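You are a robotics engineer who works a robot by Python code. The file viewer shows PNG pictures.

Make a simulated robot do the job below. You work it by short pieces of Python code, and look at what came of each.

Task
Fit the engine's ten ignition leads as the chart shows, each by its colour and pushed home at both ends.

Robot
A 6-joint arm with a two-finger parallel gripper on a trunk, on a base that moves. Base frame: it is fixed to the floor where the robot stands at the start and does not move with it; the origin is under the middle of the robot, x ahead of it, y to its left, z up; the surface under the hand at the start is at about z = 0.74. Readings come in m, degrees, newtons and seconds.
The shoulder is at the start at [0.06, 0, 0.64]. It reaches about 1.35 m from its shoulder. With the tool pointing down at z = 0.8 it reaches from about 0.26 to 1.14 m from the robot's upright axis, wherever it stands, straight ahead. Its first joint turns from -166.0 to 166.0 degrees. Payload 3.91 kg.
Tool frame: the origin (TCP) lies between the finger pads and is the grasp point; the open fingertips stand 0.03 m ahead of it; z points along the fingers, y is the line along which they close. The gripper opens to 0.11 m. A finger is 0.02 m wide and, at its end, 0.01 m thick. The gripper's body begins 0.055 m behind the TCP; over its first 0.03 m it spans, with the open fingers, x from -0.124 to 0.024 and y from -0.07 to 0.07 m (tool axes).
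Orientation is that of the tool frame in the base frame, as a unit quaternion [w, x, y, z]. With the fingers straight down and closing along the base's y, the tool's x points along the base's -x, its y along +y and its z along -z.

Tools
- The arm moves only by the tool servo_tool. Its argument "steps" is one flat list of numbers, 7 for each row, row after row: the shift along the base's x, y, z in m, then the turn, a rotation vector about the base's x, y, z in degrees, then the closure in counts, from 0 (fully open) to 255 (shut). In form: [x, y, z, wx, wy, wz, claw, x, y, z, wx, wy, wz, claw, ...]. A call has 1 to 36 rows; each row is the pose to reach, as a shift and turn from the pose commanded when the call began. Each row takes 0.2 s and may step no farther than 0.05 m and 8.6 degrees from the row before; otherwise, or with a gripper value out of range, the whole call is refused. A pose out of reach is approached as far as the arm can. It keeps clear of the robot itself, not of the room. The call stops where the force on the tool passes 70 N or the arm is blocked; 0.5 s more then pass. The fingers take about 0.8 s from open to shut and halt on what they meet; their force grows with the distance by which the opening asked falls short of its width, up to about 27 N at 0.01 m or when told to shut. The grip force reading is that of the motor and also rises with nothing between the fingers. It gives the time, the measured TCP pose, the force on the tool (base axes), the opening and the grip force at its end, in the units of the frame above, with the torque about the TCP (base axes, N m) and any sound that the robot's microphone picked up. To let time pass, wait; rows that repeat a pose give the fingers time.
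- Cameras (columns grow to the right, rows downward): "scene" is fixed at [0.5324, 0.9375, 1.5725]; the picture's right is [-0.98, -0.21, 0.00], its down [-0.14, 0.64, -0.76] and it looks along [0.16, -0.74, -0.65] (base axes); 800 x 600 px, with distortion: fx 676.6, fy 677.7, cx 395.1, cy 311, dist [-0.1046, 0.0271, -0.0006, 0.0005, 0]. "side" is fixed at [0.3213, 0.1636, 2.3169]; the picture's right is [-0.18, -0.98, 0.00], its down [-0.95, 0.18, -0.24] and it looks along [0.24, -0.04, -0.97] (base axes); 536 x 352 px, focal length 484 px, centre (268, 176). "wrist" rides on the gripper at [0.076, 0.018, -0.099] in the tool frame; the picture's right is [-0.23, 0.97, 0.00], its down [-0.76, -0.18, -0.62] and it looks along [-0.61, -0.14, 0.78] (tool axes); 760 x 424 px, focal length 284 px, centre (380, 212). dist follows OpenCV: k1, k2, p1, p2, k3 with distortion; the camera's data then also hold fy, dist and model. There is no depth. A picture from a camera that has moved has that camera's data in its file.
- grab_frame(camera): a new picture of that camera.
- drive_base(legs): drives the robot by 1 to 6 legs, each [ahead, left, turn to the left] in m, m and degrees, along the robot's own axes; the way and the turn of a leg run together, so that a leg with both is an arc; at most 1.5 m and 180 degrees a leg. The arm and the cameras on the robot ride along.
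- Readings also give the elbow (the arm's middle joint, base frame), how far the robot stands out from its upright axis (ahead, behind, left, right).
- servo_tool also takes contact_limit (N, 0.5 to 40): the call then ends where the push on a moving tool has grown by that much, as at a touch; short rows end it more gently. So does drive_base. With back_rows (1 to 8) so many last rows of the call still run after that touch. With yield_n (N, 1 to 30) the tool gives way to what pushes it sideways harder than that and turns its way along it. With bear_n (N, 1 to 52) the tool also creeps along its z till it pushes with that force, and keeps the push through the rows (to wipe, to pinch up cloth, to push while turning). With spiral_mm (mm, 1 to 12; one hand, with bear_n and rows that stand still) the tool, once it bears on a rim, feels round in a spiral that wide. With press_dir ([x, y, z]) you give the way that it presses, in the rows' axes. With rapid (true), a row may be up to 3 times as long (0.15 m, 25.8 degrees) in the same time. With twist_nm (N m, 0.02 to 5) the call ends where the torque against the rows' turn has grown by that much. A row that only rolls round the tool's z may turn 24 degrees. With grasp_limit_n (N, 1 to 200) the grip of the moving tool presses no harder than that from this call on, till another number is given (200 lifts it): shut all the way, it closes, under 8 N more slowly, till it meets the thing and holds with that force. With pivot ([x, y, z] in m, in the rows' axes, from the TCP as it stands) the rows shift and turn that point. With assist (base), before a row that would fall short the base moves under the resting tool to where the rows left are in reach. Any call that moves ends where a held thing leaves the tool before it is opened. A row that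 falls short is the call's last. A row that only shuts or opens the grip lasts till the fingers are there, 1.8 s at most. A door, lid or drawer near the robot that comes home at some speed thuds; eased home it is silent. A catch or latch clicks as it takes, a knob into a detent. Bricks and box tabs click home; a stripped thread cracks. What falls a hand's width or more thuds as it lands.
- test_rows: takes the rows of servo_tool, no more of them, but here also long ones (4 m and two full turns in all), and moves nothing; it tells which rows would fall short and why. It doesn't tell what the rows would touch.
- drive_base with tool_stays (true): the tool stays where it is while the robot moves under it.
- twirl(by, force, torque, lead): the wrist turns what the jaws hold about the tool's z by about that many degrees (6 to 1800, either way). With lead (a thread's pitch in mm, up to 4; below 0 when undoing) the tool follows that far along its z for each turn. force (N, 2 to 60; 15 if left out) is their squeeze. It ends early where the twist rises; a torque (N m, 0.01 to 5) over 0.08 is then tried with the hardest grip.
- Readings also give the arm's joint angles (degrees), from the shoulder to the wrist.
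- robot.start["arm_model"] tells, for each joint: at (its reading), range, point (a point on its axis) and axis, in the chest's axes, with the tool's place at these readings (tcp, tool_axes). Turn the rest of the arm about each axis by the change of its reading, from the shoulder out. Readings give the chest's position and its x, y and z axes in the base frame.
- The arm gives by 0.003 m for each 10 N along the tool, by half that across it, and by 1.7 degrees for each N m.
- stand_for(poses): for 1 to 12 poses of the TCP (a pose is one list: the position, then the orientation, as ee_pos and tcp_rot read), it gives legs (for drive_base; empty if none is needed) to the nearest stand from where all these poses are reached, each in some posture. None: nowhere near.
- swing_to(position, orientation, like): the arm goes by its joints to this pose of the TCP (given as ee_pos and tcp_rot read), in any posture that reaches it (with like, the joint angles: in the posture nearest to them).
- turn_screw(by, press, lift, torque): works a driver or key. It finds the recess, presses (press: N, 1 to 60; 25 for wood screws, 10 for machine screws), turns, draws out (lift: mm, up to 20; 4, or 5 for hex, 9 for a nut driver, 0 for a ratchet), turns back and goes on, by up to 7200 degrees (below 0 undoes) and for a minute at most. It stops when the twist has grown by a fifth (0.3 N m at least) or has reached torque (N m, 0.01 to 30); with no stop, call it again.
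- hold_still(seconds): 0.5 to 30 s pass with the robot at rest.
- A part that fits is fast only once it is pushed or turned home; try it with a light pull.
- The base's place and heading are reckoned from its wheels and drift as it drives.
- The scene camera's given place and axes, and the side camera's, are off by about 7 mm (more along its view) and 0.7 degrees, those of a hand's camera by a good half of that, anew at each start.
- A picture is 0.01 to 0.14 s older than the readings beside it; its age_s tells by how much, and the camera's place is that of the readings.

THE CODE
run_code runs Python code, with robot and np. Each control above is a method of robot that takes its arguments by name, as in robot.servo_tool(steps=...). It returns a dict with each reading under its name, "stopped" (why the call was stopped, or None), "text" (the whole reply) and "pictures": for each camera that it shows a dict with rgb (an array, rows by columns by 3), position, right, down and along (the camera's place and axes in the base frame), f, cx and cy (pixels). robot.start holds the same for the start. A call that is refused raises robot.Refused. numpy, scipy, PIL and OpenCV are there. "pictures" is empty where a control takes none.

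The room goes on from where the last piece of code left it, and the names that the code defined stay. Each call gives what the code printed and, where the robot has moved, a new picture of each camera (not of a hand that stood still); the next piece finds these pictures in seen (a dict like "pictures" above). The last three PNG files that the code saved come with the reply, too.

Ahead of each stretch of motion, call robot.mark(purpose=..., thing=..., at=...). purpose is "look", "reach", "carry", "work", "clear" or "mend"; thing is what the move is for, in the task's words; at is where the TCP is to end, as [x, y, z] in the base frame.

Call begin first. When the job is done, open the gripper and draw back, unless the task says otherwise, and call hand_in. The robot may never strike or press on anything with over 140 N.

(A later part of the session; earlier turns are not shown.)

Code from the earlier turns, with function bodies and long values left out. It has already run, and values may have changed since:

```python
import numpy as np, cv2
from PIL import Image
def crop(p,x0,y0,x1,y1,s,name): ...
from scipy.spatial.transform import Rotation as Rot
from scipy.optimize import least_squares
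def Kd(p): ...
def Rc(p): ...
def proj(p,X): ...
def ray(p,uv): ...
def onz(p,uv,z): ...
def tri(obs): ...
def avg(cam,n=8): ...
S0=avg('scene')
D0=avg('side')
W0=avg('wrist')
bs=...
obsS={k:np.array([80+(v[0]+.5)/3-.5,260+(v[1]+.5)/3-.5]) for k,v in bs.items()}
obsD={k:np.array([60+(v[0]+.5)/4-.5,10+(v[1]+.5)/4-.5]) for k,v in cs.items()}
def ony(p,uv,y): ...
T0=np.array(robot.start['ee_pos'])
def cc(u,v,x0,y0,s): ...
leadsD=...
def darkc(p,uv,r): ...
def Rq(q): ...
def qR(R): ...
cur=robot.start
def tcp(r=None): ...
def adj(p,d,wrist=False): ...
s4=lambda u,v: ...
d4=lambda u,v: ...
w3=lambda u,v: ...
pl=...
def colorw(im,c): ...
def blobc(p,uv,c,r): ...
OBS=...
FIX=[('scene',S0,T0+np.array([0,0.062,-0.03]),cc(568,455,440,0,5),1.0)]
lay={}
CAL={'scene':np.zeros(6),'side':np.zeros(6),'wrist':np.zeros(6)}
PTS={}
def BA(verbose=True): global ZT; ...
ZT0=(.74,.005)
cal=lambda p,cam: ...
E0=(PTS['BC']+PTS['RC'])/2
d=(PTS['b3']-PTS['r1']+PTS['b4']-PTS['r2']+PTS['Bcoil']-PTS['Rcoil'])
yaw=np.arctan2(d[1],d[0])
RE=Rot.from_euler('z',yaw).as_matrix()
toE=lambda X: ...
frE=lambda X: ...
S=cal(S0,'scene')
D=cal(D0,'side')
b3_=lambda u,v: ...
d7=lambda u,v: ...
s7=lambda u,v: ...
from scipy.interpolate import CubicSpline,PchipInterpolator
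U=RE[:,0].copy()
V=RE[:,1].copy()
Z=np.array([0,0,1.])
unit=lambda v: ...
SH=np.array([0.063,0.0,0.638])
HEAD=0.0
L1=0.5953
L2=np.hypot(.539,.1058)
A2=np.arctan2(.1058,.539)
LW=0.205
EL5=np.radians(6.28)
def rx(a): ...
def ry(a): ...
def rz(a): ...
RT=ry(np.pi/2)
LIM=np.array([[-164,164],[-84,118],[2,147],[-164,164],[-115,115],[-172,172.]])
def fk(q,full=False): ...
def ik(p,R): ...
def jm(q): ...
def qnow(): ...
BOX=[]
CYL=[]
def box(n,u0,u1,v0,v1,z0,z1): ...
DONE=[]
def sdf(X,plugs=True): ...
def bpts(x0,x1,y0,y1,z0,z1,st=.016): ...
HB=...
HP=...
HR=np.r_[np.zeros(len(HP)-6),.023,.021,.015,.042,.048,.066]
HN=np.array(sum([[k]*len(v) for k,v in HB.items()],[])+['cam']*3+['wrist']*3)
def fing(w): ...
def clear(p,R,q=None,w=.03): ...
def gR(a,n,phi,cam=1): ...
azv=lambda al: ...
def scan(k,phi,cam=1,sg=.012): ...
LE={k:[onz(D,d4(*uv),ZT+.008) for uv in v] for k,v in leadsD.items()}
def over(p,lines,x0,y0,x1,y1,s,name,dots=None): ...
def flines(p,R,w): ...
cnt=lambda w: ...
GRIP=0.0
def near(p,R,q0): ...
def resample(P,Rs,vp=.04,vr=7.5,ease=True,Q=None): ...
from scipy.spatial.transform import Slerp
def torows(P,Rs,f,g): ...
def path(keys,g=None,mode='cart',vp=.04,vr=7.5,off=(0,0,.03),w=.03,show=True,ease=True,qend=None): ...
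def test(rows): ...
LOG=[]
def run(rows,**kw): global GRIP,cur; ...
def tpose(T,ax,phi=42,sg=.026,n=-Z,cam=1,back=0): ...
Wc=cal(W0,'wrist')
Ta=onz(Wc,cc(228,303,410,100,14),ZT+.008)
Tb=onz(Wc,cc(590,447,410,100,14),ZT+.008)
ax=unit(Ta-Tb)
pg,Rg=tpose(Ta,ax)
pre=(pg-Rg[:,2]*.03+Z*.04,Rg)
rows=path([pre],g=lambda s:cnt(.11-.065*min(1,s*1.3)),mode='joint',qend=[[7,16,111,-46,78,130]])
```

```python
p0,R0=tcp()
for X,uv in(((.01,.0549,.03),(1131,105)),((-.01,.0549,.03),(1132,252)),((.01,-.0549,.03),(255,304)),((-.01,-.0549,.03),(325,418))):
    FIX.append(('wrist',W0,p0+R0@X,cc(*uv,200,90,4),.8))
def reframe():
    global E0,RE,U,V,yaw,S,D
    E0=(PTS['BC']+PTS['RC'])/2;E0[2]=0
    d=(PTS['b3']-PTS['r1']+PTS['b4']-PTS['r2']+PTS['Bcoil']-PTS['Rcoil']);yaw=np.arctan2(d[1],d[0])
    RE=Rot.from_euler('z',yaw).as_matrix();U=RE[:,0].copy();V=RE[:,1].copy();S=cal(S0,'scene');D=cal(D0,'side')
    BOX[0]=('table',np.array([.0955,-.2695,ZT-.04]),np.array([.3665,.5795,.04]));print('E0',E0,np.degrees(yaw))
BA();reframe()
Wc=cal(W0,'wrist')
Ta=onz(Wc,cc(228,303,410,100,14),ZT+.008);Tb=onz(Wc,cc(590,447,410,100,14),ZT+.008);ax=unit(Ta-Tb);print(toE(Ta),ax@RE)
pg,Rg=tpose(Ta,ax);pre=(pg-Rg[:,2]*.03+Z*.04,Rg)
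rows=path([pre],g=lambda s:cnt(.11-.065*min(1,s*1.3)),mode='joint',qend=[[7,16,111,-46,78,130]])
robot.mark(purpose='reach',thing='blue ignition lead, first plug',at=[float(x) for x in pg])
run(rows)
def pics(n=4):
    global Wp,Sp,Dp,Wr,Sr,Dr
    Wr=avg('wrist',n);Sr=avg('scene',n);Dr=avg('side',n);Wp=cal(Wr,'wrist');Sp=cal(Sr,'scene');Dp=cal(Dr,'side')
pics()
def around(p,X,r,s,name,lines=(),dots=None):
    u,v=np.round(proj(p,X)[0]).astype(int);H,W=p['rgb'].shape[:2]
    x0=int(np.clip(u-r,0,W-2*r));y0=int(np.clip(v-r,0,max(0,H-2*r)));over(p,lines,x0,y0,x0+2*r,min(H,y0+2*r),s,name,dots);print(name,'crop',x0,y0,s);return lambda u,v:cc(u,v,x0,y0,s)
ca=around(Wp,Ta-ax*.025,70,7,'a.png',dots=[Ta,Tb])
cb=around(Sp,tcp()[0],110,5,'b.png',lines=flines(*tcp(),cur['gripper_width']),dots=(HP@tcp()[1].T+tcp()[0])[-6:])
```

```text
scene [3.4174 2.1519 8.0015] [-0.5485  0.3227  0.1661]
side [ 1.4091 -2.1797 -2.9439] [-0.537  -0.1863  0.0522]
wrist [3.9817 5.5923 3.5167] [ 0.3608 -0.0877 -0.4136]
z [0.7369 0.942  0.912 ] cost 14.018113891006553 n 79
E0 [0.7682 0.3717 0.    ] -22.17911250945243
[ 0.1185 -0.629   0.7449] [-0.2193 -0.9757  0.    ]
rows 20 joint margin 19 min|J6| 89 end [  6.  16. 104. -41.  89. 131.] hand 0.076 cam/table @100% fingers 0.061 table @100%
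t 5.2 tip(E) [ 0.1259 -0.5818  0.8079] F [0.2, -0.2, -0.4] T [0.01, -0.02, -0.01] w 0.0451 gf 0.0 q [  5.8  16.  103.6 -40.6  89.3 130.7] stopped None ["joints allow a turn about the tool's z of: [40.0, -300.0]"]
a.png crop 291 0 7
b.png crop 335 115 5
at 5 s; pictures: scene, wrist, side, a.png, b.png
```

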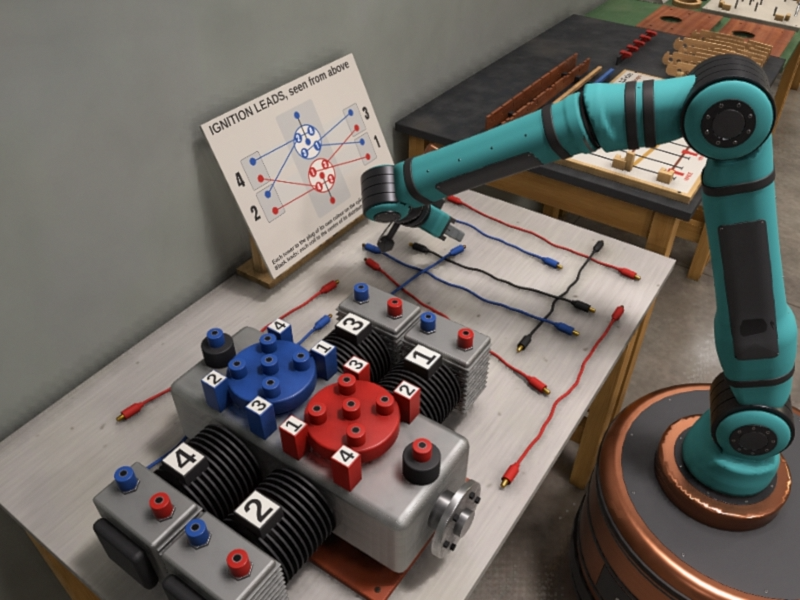

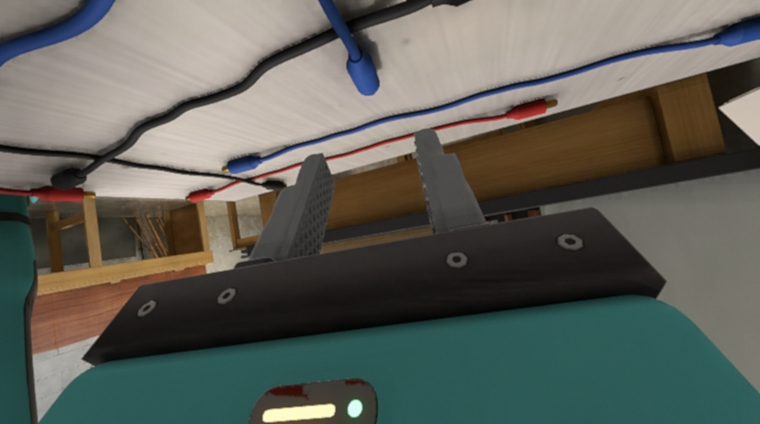

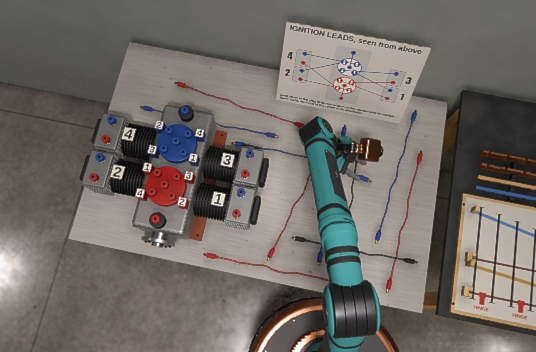

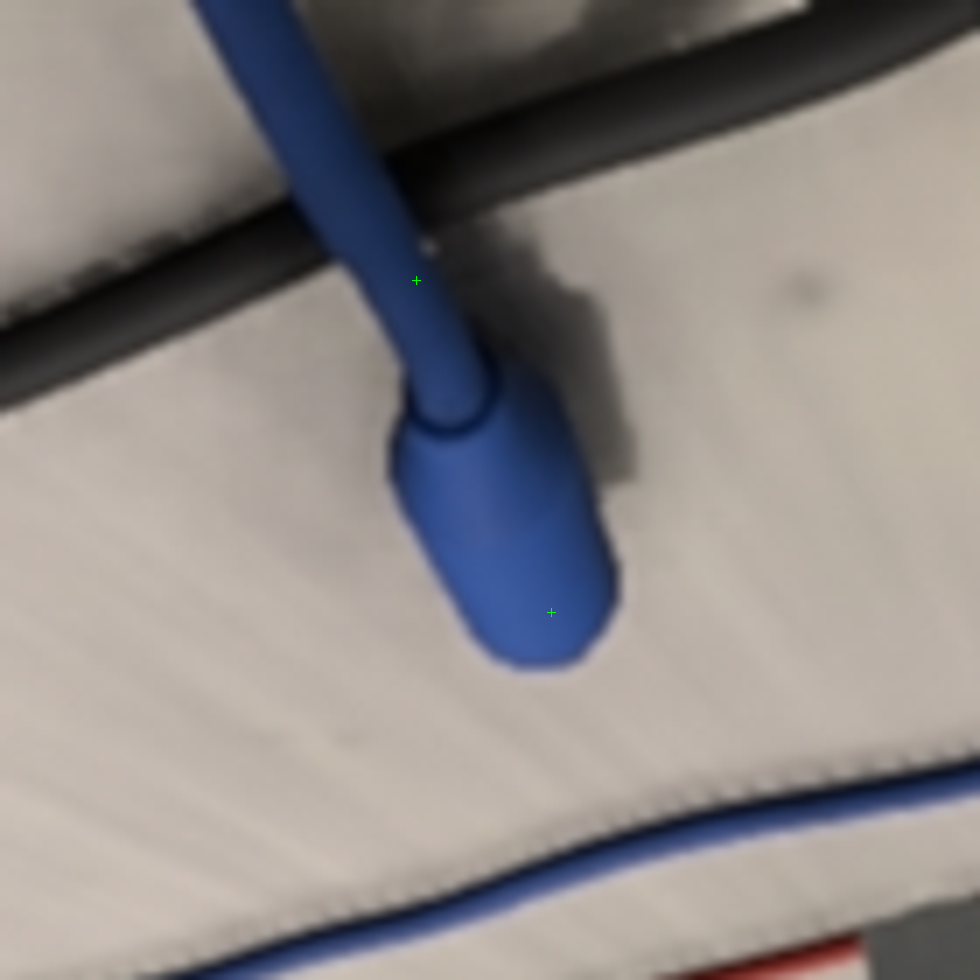

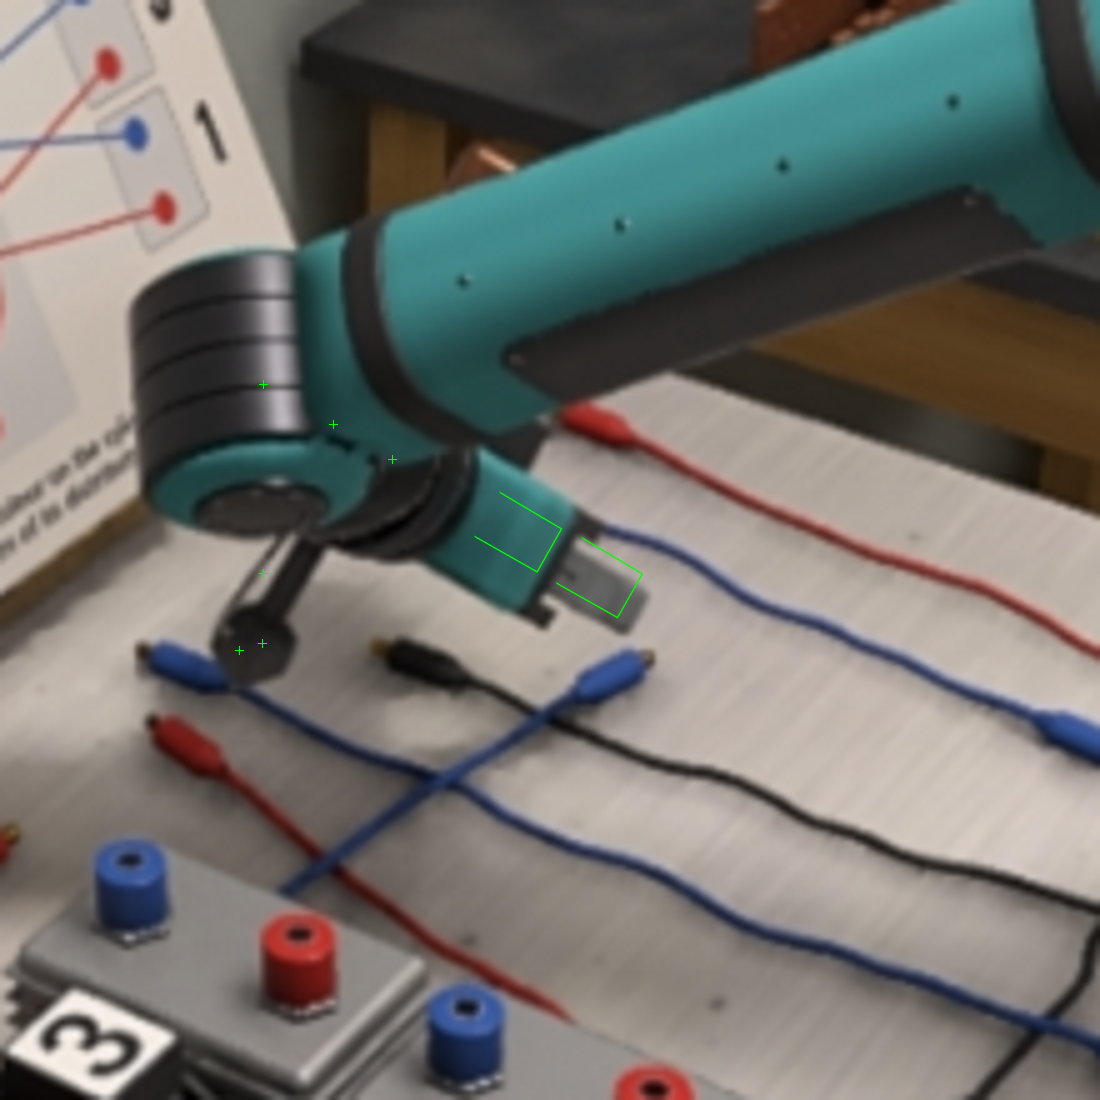

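```python
from scipy.ndimage import map_coordinates
from scipy.spatial import ConvexHull
SHAPE=np.array([.012,.037,.048,.008,.0042])  # shoulder, cylinder end, cone end, radius, cone radius
def frame(a):
    a=unit(a);e=unit(np.cross(a,[.31,.77,.56]));return a,e,np.cross(a,e)
TH=np.linspace(0,2*np.pi,40,endpoint=False)
def rings(T,a,sh=None,ref=None):
    sh=SHAPE if sh is None else sh;a=unit(a);e=frame(a)[1] if ref is None else unit(ref-a*(ref@a));f=np.cross(a,e);c=np.outer(np.cos(TH),e)+np.outer(np.sin(TH),f)
    return np.vstack([T-a*s+r*c for s,r in((sh[0],sh[3]),(sh[1],sh[3]),(sh[2],sh[4]))])
def plines(T,a):
    P=rings(T,a).reshape(3,-1,3);return [np.vstack([p,p[:1]]) for p in P]+[np.array([T,T-unit(a)*SHAPE[0]])]
def pness(im,c):
    im=im.astype(float);r,g,b=im[...,0],im[...,1],im[...,2]
    if c=='b': return b-r
    if c=='r': return r-g
    return -(r+g+b)/3
def edges(p,T,a,c,sh,rng,ref):
    X=rings(T,a,sh,ref);uv=proj(p,X);h=ConvexHull(uv).vertices;w=pness(p['rgb'],c);out=[];cen=uv.mean(0)
    seg=np.linalg.norm(uv[np.roll(h,-1)]-uv[h],axis=1);cs=np.r_[0,np.cumsum(seg)];n=int(np.clip(cs[-1]/1.5,16,70));ts=np.arange(-rng,rng+.01,.25)
    for s in np.linspace(0,cs[-1],n,endpoint=False):
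        k=np.searchsorted(cs,s,'right')-1;i,j=h[k],h[(k+1)%len(h)];f=(s-cs[k])/seg[k]
        if i>=80 and j>=80: continue
        q=uv[i]*(1-f)+uv[j]*f;t=unit(uv[j]-uv[i]);nn=np.array([t[1],-t[0]]);nn*=np.sign(nn@(q-cen))
        L=q+np.outer(ts,nn)
        if L.min()<1 or L[:,0].max()>w.shape[1]-2 or L[:,1].max()>w.shape[0]-2: continue
        pr=map_coordinates(w,[L[:,1],L[:,0]],order=3,prefilter=False);g=-np.gradient(pr,ts);m=int((g*np.exp(-(ts/rng)**2*.7)).argmax())
        if g[m]<(4 if c!='k' else 5) or m in(0,len(ts)-1): continue
        lo=m;hi=m
        while lo>0 and g[lo-1]>.55*g[m]:lo-=1
        while hi<len(g)-1 and g[hi+1]>.55*g[m]:hi+=1
        ww=g[lo:hi+1]-.5*g[m];out.append((i,j,f,nn,q+nn*(ww@ts[lo:hi+1])/ww.sum()))
    return out
def fitplug(views,T,a,c,prior=None,shape=False,rngs=(5,3,2.5,2),mask=None,sT=.01,sA=.3):
    T=np.array(T,float);a=unit(a);_,e,f=frame(a);x=np.zeros(10 if shape else 5);C0=T-a*.025
    def un(x):
        b=unit(a+e*x[3]+f*x[4]);return C0+x[:3]+b*.025,b,(SHAPE+x[5:] if shape else SHAPE)
    for rng in rngs:
        Tn,b,sh=un(x);ED=[]
        for p in views:
            big=.008*p['f']/np.linalg.norm(Tn-p['position'])
            ed=edges(p,Tn,b,c,sh,max(1.75,min(rng*max(1,big/8),big*.8)),e)
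            if mask is not None: ed=[q for q in ed if mask(p,q[4])]
            ED.append([np.array(t) for t in zip(*ed)] if ed else None)
        def res(x):
            Tn,b,sh=un(x);X=rings(Tn,b,sh,e);r=[]
            for p,ed in zip(views,ED):
                if ed is None: continue
                i,j,ff,nn,q=ed;uv=proj(p,X);r.append((((uv[i]*(1-ff[:,None])+uv[j]*ff[:,None])-q)*nn).sum(1)/.5)
            r+=[x[:3]/sT,x[3:5]/sA]
            if shape: r.append(x[5:]/[.0001,.003,.003,.001,.001])
            if prior: r.append(np.atleast_1d(prior(Tn,b)))
            return np.concatenate(r)
        s=least_squares(res,x,x_scale=np.r_[.001,.001,.001,.03,.03,[.001]*(len(x)-5)],loss='soft_l1');x=s.x
    Tn,b,sh=un(x);print('fit n',[0 if q is None else len(q[0]) for q in ED],'rms px %.2f'%(np.sqrt(np.mean(s.fun**2))*.5),'tip',toE(Tn),'axis',b@RE,sh if shape else '')
    return Tn,b
ontable=lambda T,b:[((T-b*.025)[2]-ZT-SHAPE[3])/.0002,b[2]/.01]
for k,uv,r in(('PbB0',(243,164),7),('PrC1',(527,109),9),('PrC0',(201,196),5)):
    u=blobc(Wr,uv,k[1],.013*284/np.linalg.norm(PTS[k]-Wp['position']));print(k,u,proj(Wp,PTS[k]));OBS.append((k,'wrist',Wr,u,1.))
OBS+=[('Ts4','wrist',Wr,ca(805,288),.7),('Ts4','wrist',W0,cc(603,563,410,100,14)*0+cc(350,558,410,100,14),.6)]
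print(proj(Wp,onz(Wc,cc(350,558,410,100,14),ZT)),ca(805,288))
p0,R0=tcp();w=cur['gripper_width']
crop(Wr,290,110,470,210,8,'a.png')
for nm,P in(('bA0',None),):
    pass
T1,a1=fitplug([Wp,Wc,S],Ta,ax,'b',shape=True)
ca=around(Wp,Ta-ax*.025,50,9,'b.png',lines=plines(T1,a1))
```

```text
PbB0 [244.0135 163.8128] [[241.5742 159.754 ]]
PrC1 [527.9831 111.4708] [[525.5205 106.0066]]
PrC0 [198.6544 196.6935] [[197.0341 191.7012]]
[[402.7173  33.8284]] [405.5714  40.7143]
fit n [63, 29, 23] rms px 0.67 tip [ 0.1195 -0.6277  0.7506] axis [-0.1948 -0.9761  0.0967] [0.012  0.0317 0.0422 0.0074 0.0028]
b.png crop 311 18 9
at 5 s; pictures: a.png, b.png
```

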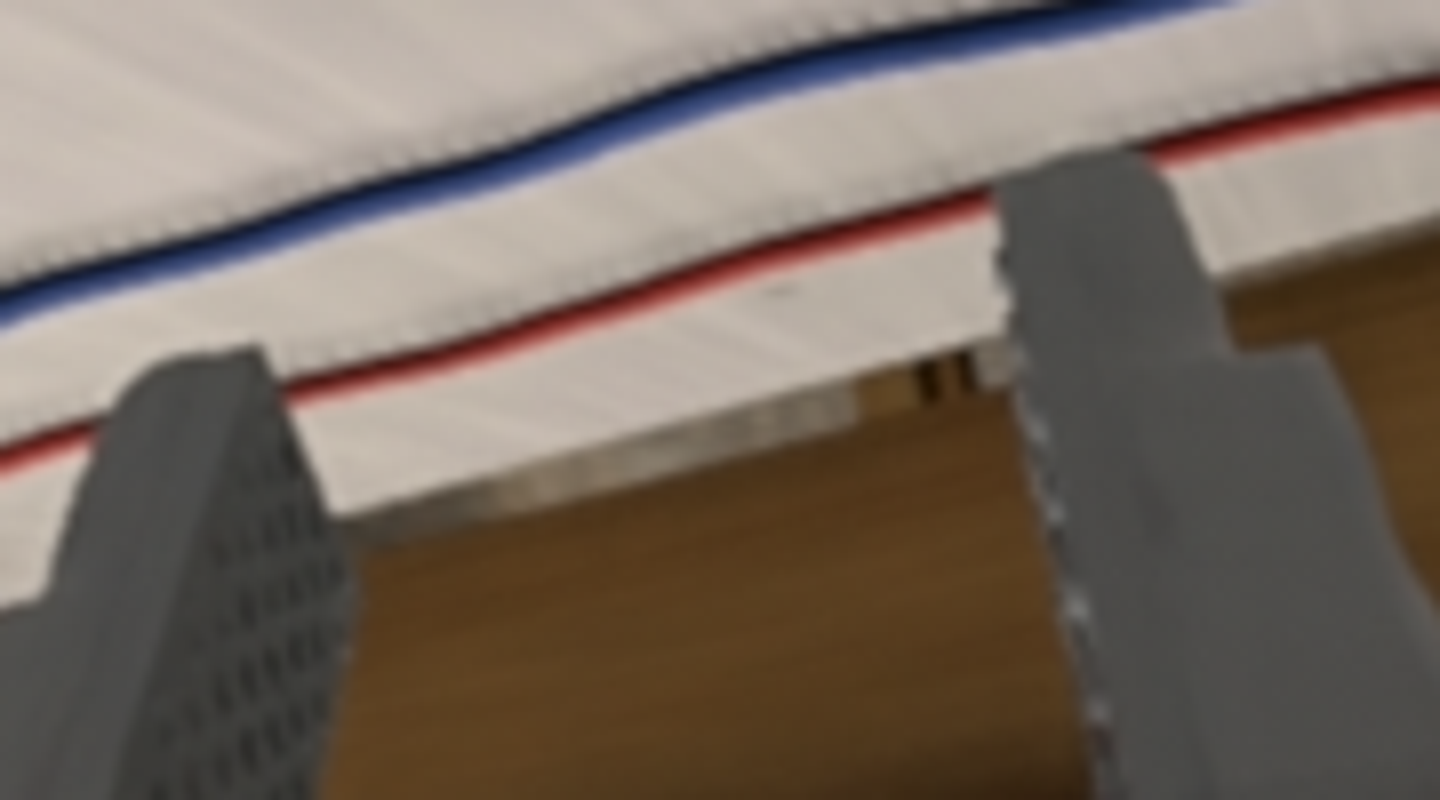

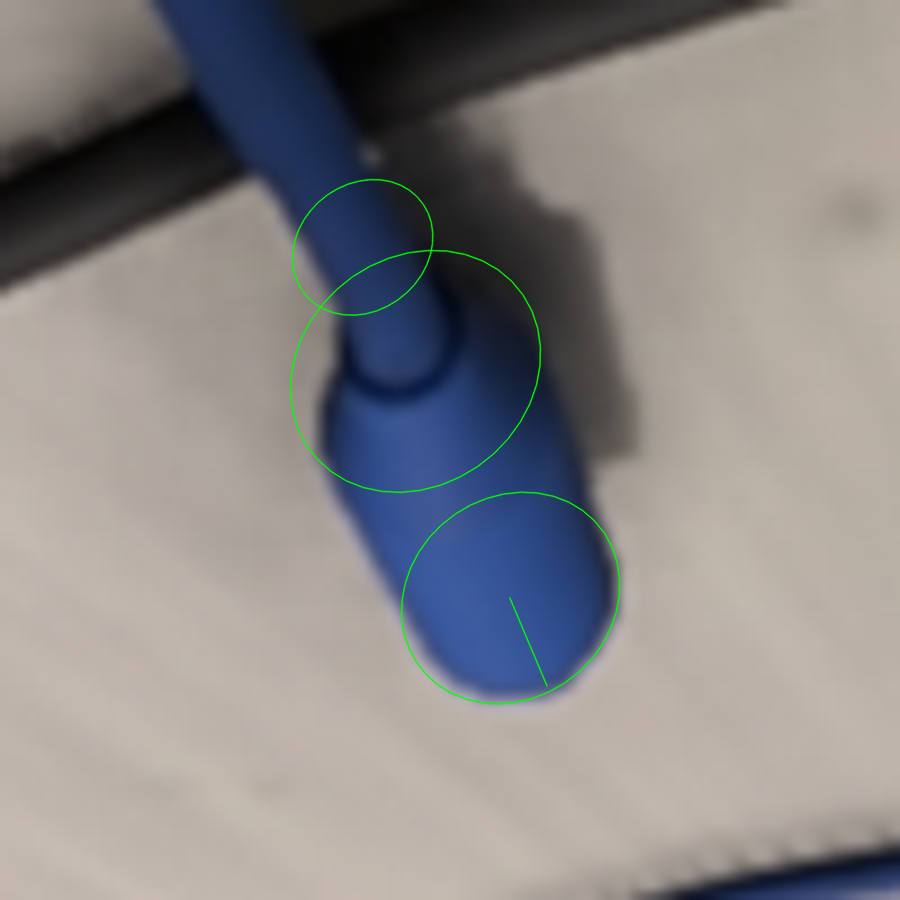

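```python
for X,uv in(((.01,w/2,.03),(997,185)),((.01,-w/2,.03),(260,346)),((-.01,-w/2,.03),(362,575))):
    FIX.append(('wrist',Wr,p0+R0@X,cc(*uv,290,110,8),.7))
W1=Wr;S1=Sr;D1=Dr
BA();reframe()
for cam,p,Xf,uv,s in FIX: print(cam,proj(cal(p,cam),Xf)[0]-uv)
Wp=cal(W1,'wrist');Wc=cal(W0,'wrist')
# wrist picture pose against the TCP reading
for p,r in((W0,robot.start),(W1,cur)):
    a,b=tcp(r);print(b.T@(p['position']-a),Rc(p)@b)
Ta=onz(Wc,cc(228,303,410,100,14),ZT+.0075)
SHAPE=np.array([.012,.034,.044,.0072,.004])
T1,a1=fitplug([Wp,Wc,S],Ta,ax,'b',shape=True)
SHo=SHAPE.copy()
for k,P in(('rA0',LE['rA']),('rB0',LE['rB']),('bA0',LE['bA'])):
    b=unit(P[0]-P[1]);fitplug([S,D],PTS['P'+k]+b*.025,b,k[0],shape=True)
ca=around(Wp,Ta-ax*.025,50,9,'b.png',lines=plines(T1,a1))
```

```text
scene [ 5.4334 -0.8011 13.3636] [-0.6187  0.3385  0.1873]
side [ 1.4667 -2.4997  1.0744] [-0.5326 -0.2624  0.1105]
wrist [2.6032 6.3697 2.4209] [ 0.4449 -0.2263 -0.417 ]
z [0.7417 0.9455 0.9158] cost 61.001429226921985 n 84
E0 [0.7662 0.3685 0.    ] -22.161624666232967
scene [-0.5447  1.0412]
wrist [ 1.1018 -2.0972]
wrist [ 1.1252 -0.7022]
wrist [ 3.0093 -2.6278]
wrist [ 2.4976 -0.4561]
wrist [-5.3453  1.3153]
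wrist [-1.3453  0.832 ]
wrist [-1.0707  4.2779]
[ 0.0745  0.0172 -0.0985] [[-0.2277  0.9737  0.0003]
 [-0.761  -0.1778 -0.6239]
 [-0.6075 -0.1423  0.7815]]
[ 0.0763  0.0201 -0.098 ] [[-0.2256  0.9742 -0.0001]
 [-0.7598 -0.176  -0.6259]
 [-0.6098 -0.1411  0.7799]]
fit n [63, 29, 22] rms px 0.33 tip [ 0.119  -0.6228  0.7502] axis [-0.2128 -0.9771 -0.0077] [0.012  0.0343 0.0424 0.0073 0.0037]
fit n [28, 16] rms px 0.28 tip [-0.2325 -0.1353  0.7629] axis [-0.0792  0.942   0.3262] [0.012  0.0328 0.0442 0.007  0.0041]
fit n [29, 16] rms px 0.21 tip [-0.2047 -0.3377  0.753 ] axis [-0.9546  0.2889  0.0727] [0.012  0.033  0.0431 0.0063 0.0036]
fit n [28, 16] rms px 0.14 tip [-0.1893 -0.5     0.7511] axis [-0.9998 -0.0082 -0.0192] [0.012  0.0338 0.0439 0.0064 0.0039]
b.png crop 314 24 9
at 5 s; pictures: b.png
```

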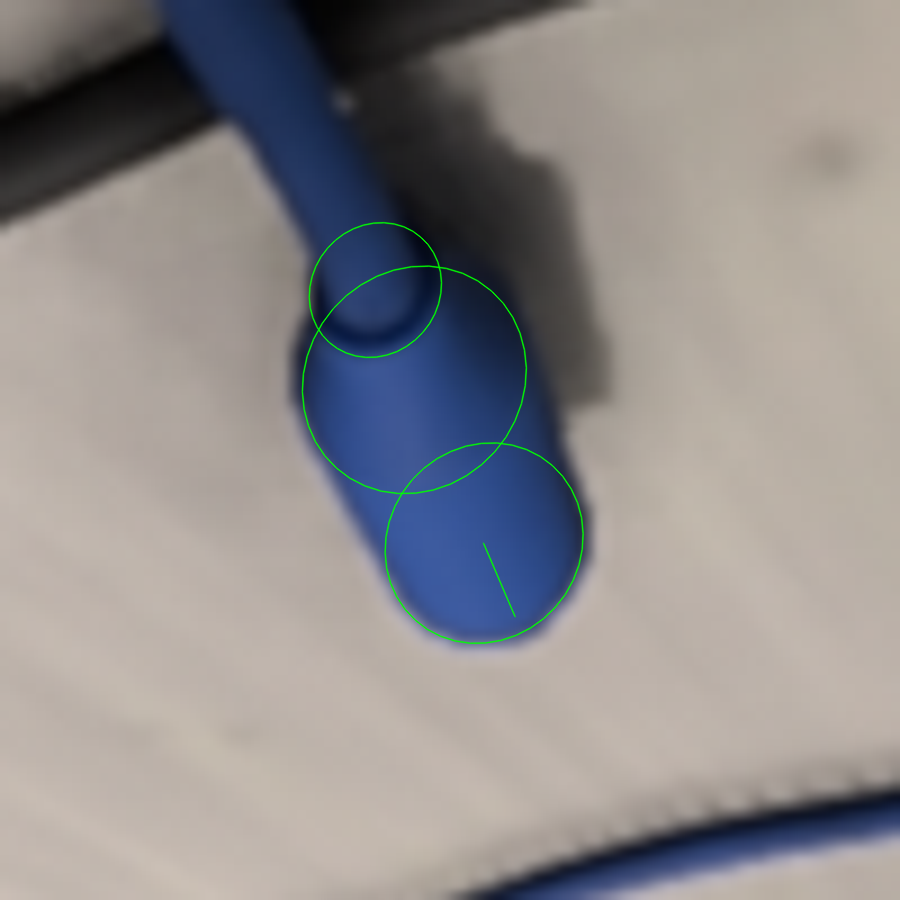

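```python
print(cur['text'])
cm=rows[-1];print('cmd',cm)
a0,b0=tcp(robot.start);a1_,b1=tcp(cur)
print('reading',a1_-a0,np.degrees(Rot.from_matrix(b1@b0.T).as_rotvec()))
MP=np.array([.076,.018,-.099]);MR=(Rc(W0)@b0+Rc(W1)@b1)/2;u_,s_,vt=np.linalg.svd(MR);MR=u_@vt
def camtcp(p):
    R=Rc(p).T@MR;return p['position']-R@MP,R
c0,d0=camtcp(W0);c1,d1=camtcp(W1)
print('camera',c1-c0,np.degrees(Rot.from_matrix(d1@d0.T).as_rotvec()))
print(c0-a0,c1-a1_)
print(cur['pictures']['wrist']['position'],W1['position'])
for i in range(3):
    g=robot.grab_frame(camera='wrist');print(g['text'],g['pictures']['wrist']['position'])
print(MR)
```

```text
t: 5.2
ee_pos: [0.678, -0.1962, 0.8279]
tcp_rot: [0.188, 0.809, 0.421, -0.363]
ft_force: [0.2, -0.2, -0.4]
ft_torque: [0.01, -0.02, -0.01]
gripper_width: 0.0451
grip_force: 0.0
joint angles: [5.8, 16.0, 0.0, 103.6, -40.6, 89.3, 130.7]
elbow: [0.266, -0.0219, 1.1996]
joints allow a turn about the tool's z of: [40.0, -300.0]
robot x, y, heading: [0.0006, 0.0001, -0.2]
stands out: [0.83, 0.305, 0.305, 0.305]
chest position: [0.0626, 0.0002, 0.64]
chest axes: [[1.0, 0.0, -0.0041], [0.0, 1.0, 0.0004], [0.0041, -0.0004, 1.0]]
cmd [   0.1751    0.1149   -0.3061  -51.8975  -26.9555 -116.1417  150.6818]
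reading [ 0.1723  0.1163 -0.3032] [ -52.3214  -26.9503 -116.1871]
camera [ 0.1724  0.1155 -0.3034] [ -52.4878  -26.9562 -116.0219]
[ 0.0014 -0.0009 -0.0006] [ 0.0014 -0.0017 -0.0007]
Traceback (most recent call last):
  File "code11", line 12, in <module>
    print(cur['pictures']['wrist']['position'],W1['position'])
          ~~~~~~~~~~~~~~~^^^^^^^^^
KeyError: 'wrist'
at 5 s; pictures: none, as the robot has not moved
```

```python
print(cur['pictures'].keys());g=robot.grab_frame(camera='wrist');print(g['text'],g['pictures']['wrist']['position'],W1['position'],seen['wrist']['position'])
FW=[(W0,(.01,.0549,.03),cc(1131,105,200,90,4)),(W0,(-.01,.0549,.03),cc(1132,252,200,90,4)),(W0,(.01,-.0549,.03),cc(255,304,200,90,4)),(W0,(-.01,-.0549,.03),cc(325,418,200,90,4)),
(W1,(.01,w/2,.03),cc(997,185,290,110,8)),(W1,(.01,-w/2,.03),cc(260,346,290,110,8)),(W1,(-.01,-w/2,.03),cc(362,575,290,110,8))]
orig={id(p):{k:np.array(p[k]) for k in('position','right','down','along')} for p in(W0,W1)}
def setfix():
    FIX[:]=[('scene',S0,camtcp(W0)[0]+np.array([0,0.062,-0.03]),cc(568,455,440,0,5),1.5)]+[('wrist',p,camtcp(p)[0]+camtcp(p)[1]@X,uv,.8) for p,X,uv in FW]
for hyp in(2,1):
    for p,r in((W0,robot.start),(W1,cur)):
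        if hyp==2:
            a,b=tcp(r);p['position']=a+b@MP;p['right'],p['down'],p['along']=MR@b.T
        else: p.update(orig[id(p)])
    setfix();print('HYP',hyp);s=BA();reframe()
    print([np.round(proj(cal(p,cam),Xf)[0]-uv,1) for cam,p,Xf,uv,s in FIX])
```

```text
dict_keys([])
taken [ 0.7656 -0.1063  0.8361] [ 0.7656 -0.1063  0.8361] [ 0.7656 -0.1063  0.8361]
HYP 2
scene [ 5.4396 -1.207  17.2445] [-0.6301  0.2837  0.1589]
side [ 2.7249 -2.4842  5.8196] [-0.5094 -0.2484  0.0544]
wrist [3.237  6.1536 5.0486] [ 0.3685 -0.1552 -0.5002]
z [0.7426 0.9454 0.9157] cost 30.67050425525288 n 84
E0 [0.7654 0.3667 0.    ] -22.221145441845316
[array([-0.8,  0.6]), array([-0.2, -0.4]), array([-0. ,  1.1]), array([ 0.1, -0.6]), array([-0.1,  1.7]), array([-1.7, -1.4]), array([ 0.9, -1.2]), array([1.2, 2.9])]
HYP 1
scene [ 4.2802 -2.0022 19.746 ] [-0.6404  0.2744  0.1452]
side [ 3.6193 -3.2285  7.4916] [-0.5398 -0.2726  0.0369]
wrist [3.3405 5.9366 5.0054] [ 0.4564 -0.1201 -0.481 ]
z [0.7423 0.9448 0.9151] cost 32.08691189128245 n 84
E0 [0.7669 0.3648 0.    ] -22.24259633227308
[array([-0.8,  0.8]), array([-0.2, -0.4]), array([-0. ,  1.2]), array([ 0.1, -0.6]), array([-0. ,  1.6]), array([-1.7, -1.4]), array([ 0.9, -1.2]), array([1.3, 2.8])]
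at 5 s; pictures: none, as the robot has not moved
```

```python
HAND=camtcp(W1)
def tcp(r=None):
    if r is not None: return np.array(r['ee_pos'],float),Rq(r['tcp_rot'])
    return HAND
DIFF=[]
def upd():
    global HAND
    g=robot.grab_frame(camera='wrist')['pictures']['wrist'];HAND=camtcp(g);a,b=tcp(cur)
    DIFF.append(np.r_[(HAND[0]-a)*1000,np.degrees(Rot.from_matrix(HAND[1]@b.T).as_rotvec())])
def run(rows,**kw):
    global cur,GRIP
    rows=np.array(rows,float);pa,Ra=tcp();goal=rows[-1].copy()
    while len(rows):
        n=len(rows) if len(rows)<=36 else (len(rows)+1)//2
        part,rows=rows[:n],rows[n:].copy()
        cur=robot.servo_tool(steps=[float(x) for x in part.ravel()],**kw);GRIP=part[-1,6];LOG.append(cur)
        if cur['stopped']: break
        if len(rows):
            rows[:,:3]-=part[-1,:3];rows[:,3:6]=np.degrees((Rot.from_rotvec(np.radians(rows[:,3:6]))*Rot.from_rotvec(np.radians(part[-1,3:6])).inv()).as_rotvec())
    upd();report();p,R=tcp();print('   miss mm',np.round((p-pa-goal[:3])*1000,1),'deg',np.round(np.degrees((Rot.from_matrix(R@Ra.T)*Rot.from_rotvec(np.radians(goal[3:6])).inv()).as_rotvec()),1),'cam-reading',np.round(DIFF[-1],1))
    return cur
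def report():
    known=('t:','ee_pos','tcp_rot','ft_','gripper_w','grip_f','joint','elbow','robot x','stands','chest')
    ex=[l for l in cur['text'].split('\n') if not l.startswith(known)]
    p,R=tcp();print('t',cur['t'],'tip(E)',toE(p+R[:,2]*.03),'F',cur['ft_force'],'T',cur['ft_torque'],'w',cur['gripper_width'],'gf',cur['grip_force'],'q',qnow(),'stopped',cur['stopped'],ex)
SHAPE=np.array([.012,.034,.0435,.0072,.0038])
Wp=cal(W1,'wrist');Wc=cal(W0,'wrist')
T1,a1=fitplug([Wp,Wc,S],T1,a1,'b',prior=lambda T,b:[b[2]/.01])
SG=.0215
a1[2]=0;pg,Rg=tpose(T1,a1,sg=SG);print('target tip',toE(pg+Rg[:,2]*.03))
rows=path([(pg+Z*.008,Rg)],g=cnt(.036),vp=.03)
run(rows)
```

```text
fit n [61, 30, 22] rms px 0.36 tip [ 0.1181 -0.6201  0.7506] axis [-0.215  -0.9763 -0.0233] 
target tip [ 0.1228 -0.5991  0.7506]
rows 4 joint margin 26 min|J6| 84 end [  8.  17. 108. -42.  84. 133.] hand 0.024 cam/table @100% fingers 0.009 table @100%
t 6.4 tip(E) [ 0.1234 -0.5982  0.759 ] F [1.4, -0.7, -0.2] T [-0.02, 0.01, 0.0] w 0.0362 gf 0.1 q [  7.5  17.1 107.6 -41.8  83.9 132.8] stopped None []
   miss mm [0.8 0.6 0.5] deg [ 0.  -0.2  0. ] cam-reading [ 1.   0.3  0.1  0.1 -0.1 -0. ]
at 6 s; pictures: scene, wrist, side
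```

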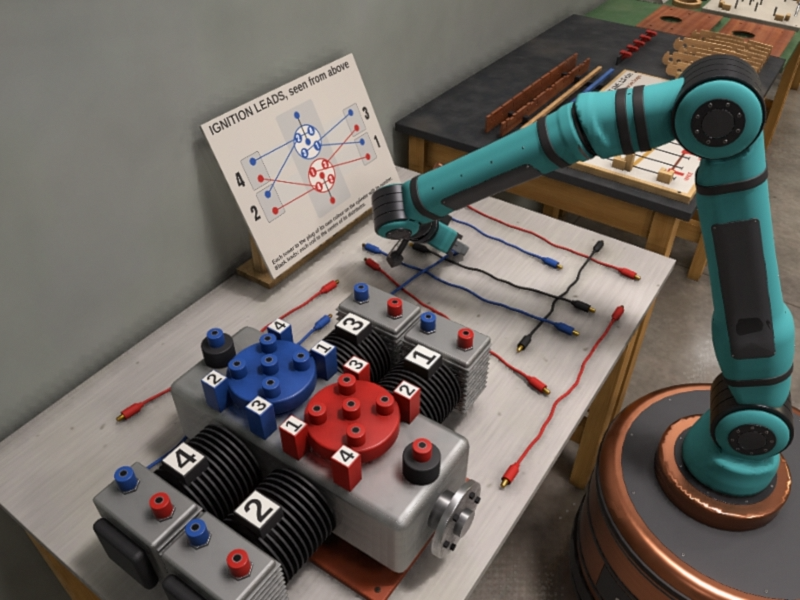

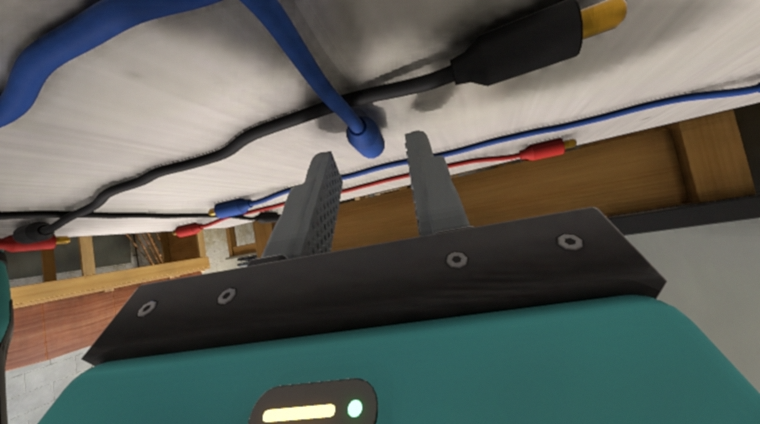

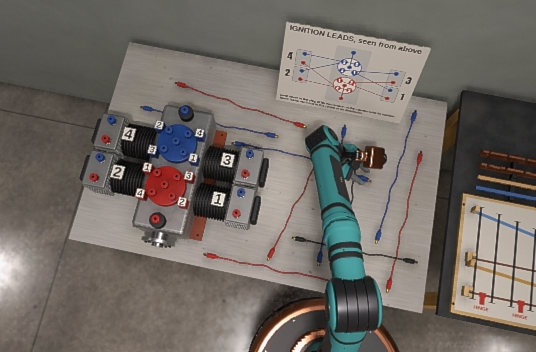

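```python
pics();W2=Wr
T2,a2=fitplug([Wp,cal(W1,'wrist'),Wc],T1,a1,'b',shape=True)
b=unit(LE['kB'][1]-LE['kB'][0]);Tk=PTS['PkB1']+b*.023
Tk,ak=fitplug([Wp,Wc,S,D],Tk,b,'k',shape=True,rngs=(8,6,4,3,2))
ca=around(Wp,T2-a2*.025,60,8,'a.png',lines=plines(T2,a2)+flines(*tcp(),cur['gripper_width']))
over(Wp,plines(Tk,ak),430,0,650,110,6,'b.png')
cb=around(Sp,tcp()[0],60,9,'c.png',lines=flines(*tcp(),cur['gripper_width'])+plines(T2,a2))
```

```text
fit n [57, 66, 22] rms px 0.56 tip [ 0.1138 -0.6304  0.7435] axis [-0.2481 -0.9628 -0.1072] [0.012  0.0417 0.0502 0.0076 0.0044]
fit n [47, 30, 27, 17] rms px 0.91 tip [ 0.2169 -0.5601  0.746 ] axis [ 0.9978  0.0621 -0.0213] [0.012  0.0338 0.0435 0.0089 0.0046]
a.png crop 308 81 8
c.png crop 390 182 9
at 6 s; pictures: a.png, b.png, c.png
```

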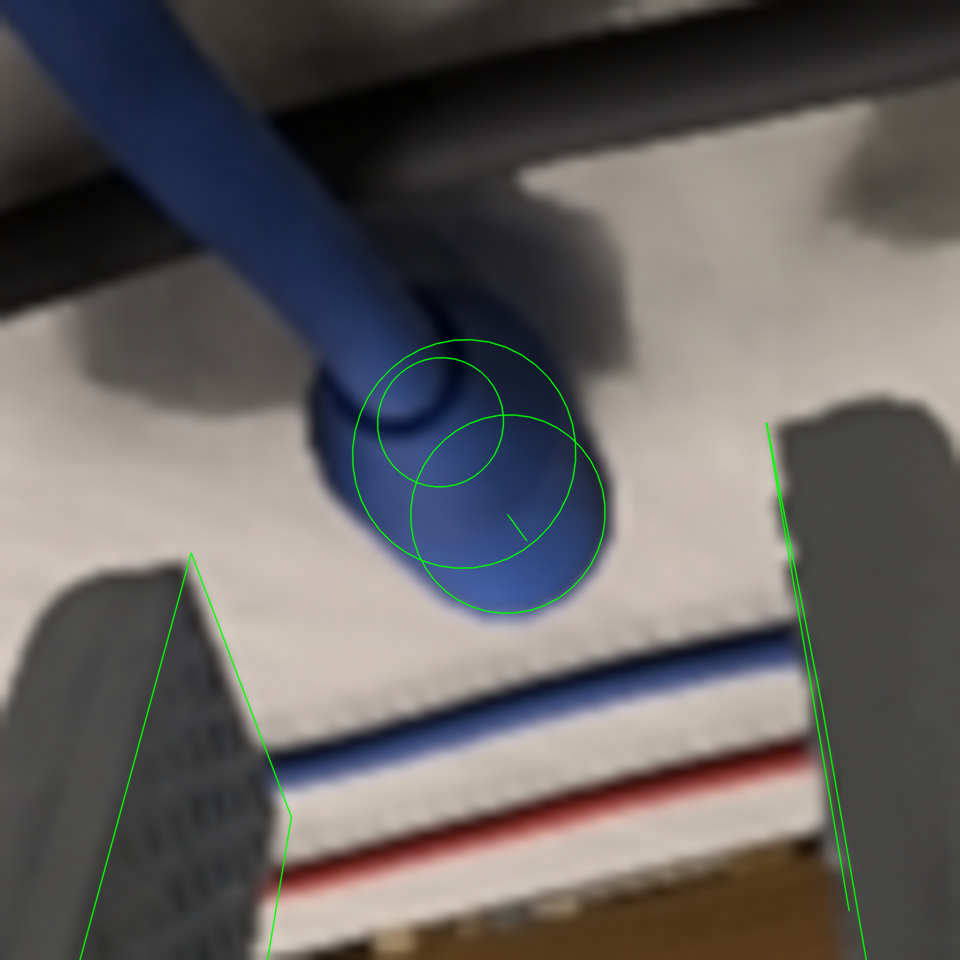

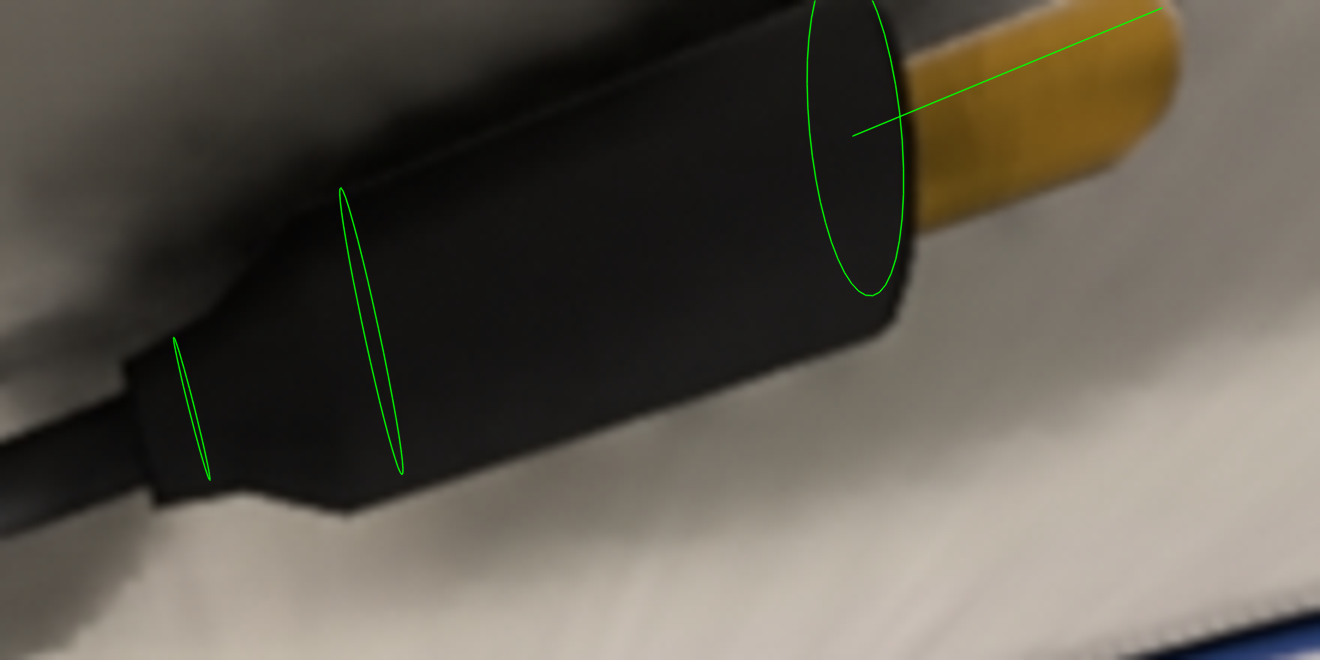

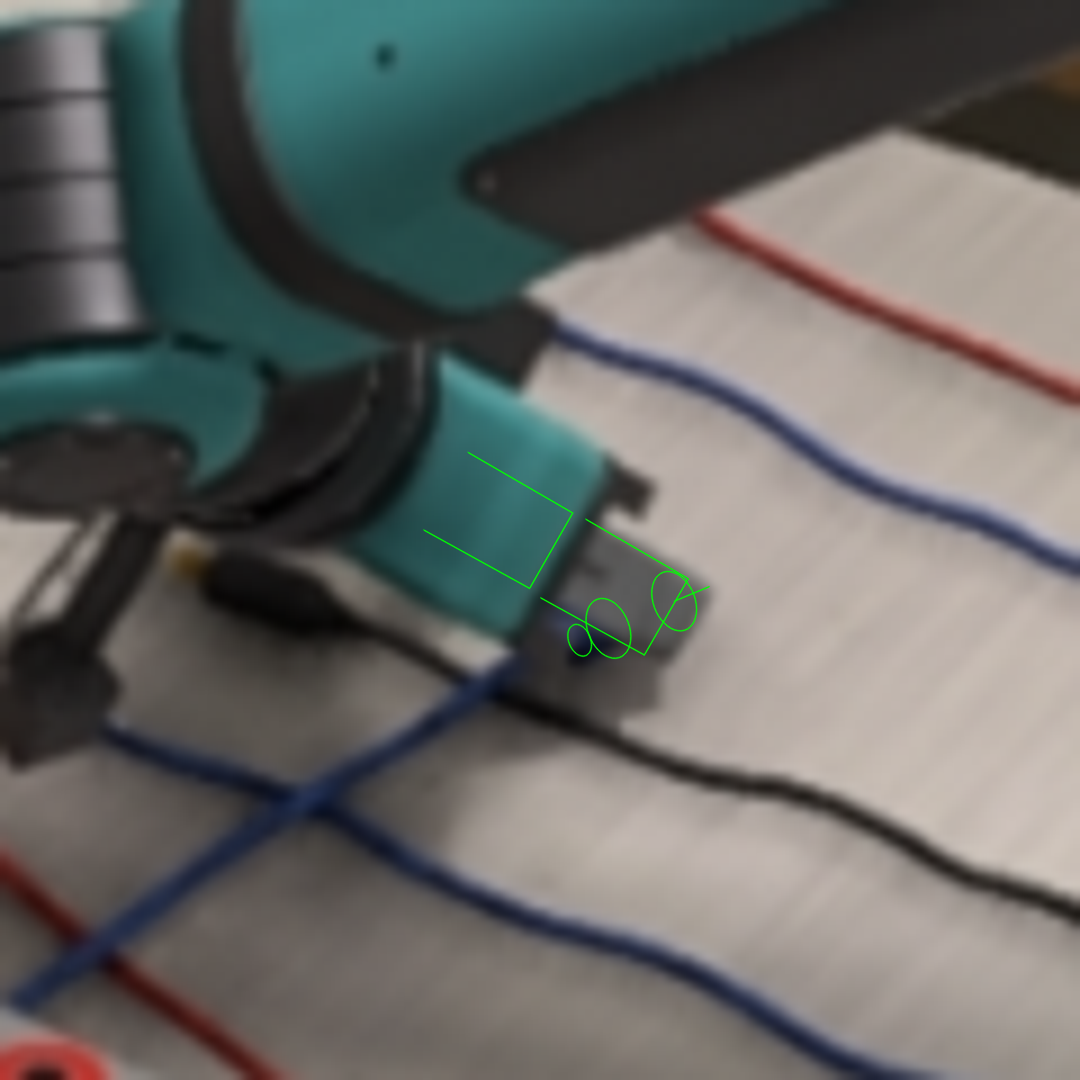

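```python
k6=lambda u,v:cc(u,v,430,0,6)
for z in(.745,.7475,.75):
    P=[onz(Wp,k6(*uv),z) for uv in((140,435),(230,405),(324,362),(855,150),(1165,55))]
    o,va=ray(Wp,k6(300,210));o,vb=ray(Wp,k6(347,515))
    print(z,[round(np.linalg.norm(p-P[-1]),4) for p in P],'dia',np.arccos(va@vb)*np.linalg.norm(P[2]-o),toE((P[2]+P[3])/2),toE(PTS['PkB1']))
OBS+=[('Qring','wrist',W1,cc(371,285,314,24,9),.7),('Qring','wrist',W2,cc(398,362,308,81,8),.7),('Qsh','wrist',W1,cc(485,540,314,24,9),.7),('Qsh','wrist',W2,cc(510,515,308,81,8),.7),
('Qsh','wrist',W0,cc(322,338,410,100,14),.7),('Qring','wrist',W0,cc(585,442,410,100,14),.8)]
for k,uv in(('PbB0',(233,208)),('PrC1',(543,150)),('PrC0',(187,230))):
    u=blobc(W2,uv,k[1],.013*284/np.linalg.norm(PTS[k]-Wp['position']));OBS.append((k,'wrist',W2,u,1.))
OBS.append(('PkB1','wrist',W2,k6(540,280),4.))
w2=cur['gripper_width']
FW+=[(W2,(.01,w2/2,.03),cc(779,427,308,81,8)),(W2,(.01,-w2/2,.03),cc(183,563,308,81,8)),(W2,(-.01,-w2/2,.03),cc(277,810,308,81,8))]
setfix();BA();reframe()
print([np.round(proj(cal(p,cam),Xf)[0]-uv,1) for cam,p,Xf,uv,s in FIX])
print(toE(PTS['Qring']),toE(PTS['Qsh']),np.linalg.norm(PTS['Qring']-PTS['Qsh']),unit(PTS['Qsh']-PTS['Qring'])@RE)
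```

```text
0.745 [np.float64(0.0491), np.float64(0.044), np.float64(0.0387), np.float64(0.0134), np.float64(0.0)] dia 0.015914260656313173 [ 0.1936 -0.5658  0.745 ] [ 0.1914 -0.5619  0.7494]
0.7475 [np.float64(0.0467), np.float64(0.0418), np.float64(0.0368), np.float64(0.0128), np.float64(0.0)] dia 0.015123878862167352 [ 0.1925 -0.5608  0.7475] [ 0.1914 -0.5619  0.7494]
0.75 [np.float64(0.0442), np.float64(0.0396), np.float64(0.0349), np.float64(0.0121), np.float64(0.0)] dia 0.01433349706802156 [ 0.1915 -0.5557  0.75  ] [ 0.1914 -0.5619  0.7494]
scene [ 3.674  -0.7035 21.5947] [-0.6698  0.1859  0.0851]
side [ 5.0854 -2.2595  9.4255] [-0.5333 -0.2636 -0.0705]
wrist [3.9481 6.4784 5.2568] [ 0.2025  0.0934 -0.411 ]
z [0.7408 0.9428 0.9131] cost 56.0549482066477 n 94
  off Qring wrist [-0.406  -1.9434]
E0 [0.7665 0.3635 0.    ] -22.35312864600016
[array([-1.6, -0. ]), array([-0.2, -0.4]), array([0.1, 1.3]), array([ 0.1, -0.5]), array([-0. ,  1.8]), array([-1.8, -1.3]), array([ 0.8, -1.1]), array([1.2, 3. ]), array([-1.7, -0.5]), array([ 0.9, -1.2]), array([1.7, 1. ])]
[ 0.1278 -0.577   0.7487] [ 0.1204 -0.6109  0.7474] 0.03475800668214004 [-0.2129 -0.9763 -0.0382]
at 6 s; pictures: none, as the robot has not moved
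```

```python
SHAPE=np.array([.012,.036,.046,.0075,.0038]);SG=.0225
a1=unit(PTS['Qsh']-PTS['Qring']);a1[2]=0;a1=unit(a1);T1=PTS['Qsh']+a1*.012;T1[2]=ZT+.0075
pg,Rg=tpose(T1,a1,sg=SG)
def rel(p,R,g=None):
    p0,R0=tcp();return np.r_[p-p0,np.degrees(Rot.from_matrix(R@R0.T).as_rotvec()),GRIP if g is None else g]
rows=[rel(pg+Z*h,Rg) for h in(.006,.004,.0025,.001,-.0005,-.002,-.0035,-.005)]
run(rows,contact_limit=3)
```

```text
t 8.4 tip(E) [ 0.1213 -0.6018  0.7467] F [0.2, -1.0, 0.5] T [-0.04, 0.01, 0.03] w 0.0359 gf 0.0 q [  7.8  17.4 108.5 -42.1  82.8 133.5] stopped stopped in row 7: the force on the tool changed by as much as was asked; the commanded pose now lies on the row's line, as far along as the tool got ["stopped in row 7: the force on the tool changed by as much as was asked; the commanded pose now lies on the row's line, as far along as the tool got"]
   miss mm [-1.7 -0.6  3.4] deg [-0.  -0.2  0.1] cam-reading [ 0.6 -2.1 -1.4  0.1 -0.  -0.3]
at 8 s; pictures: scene, wrist, side
```

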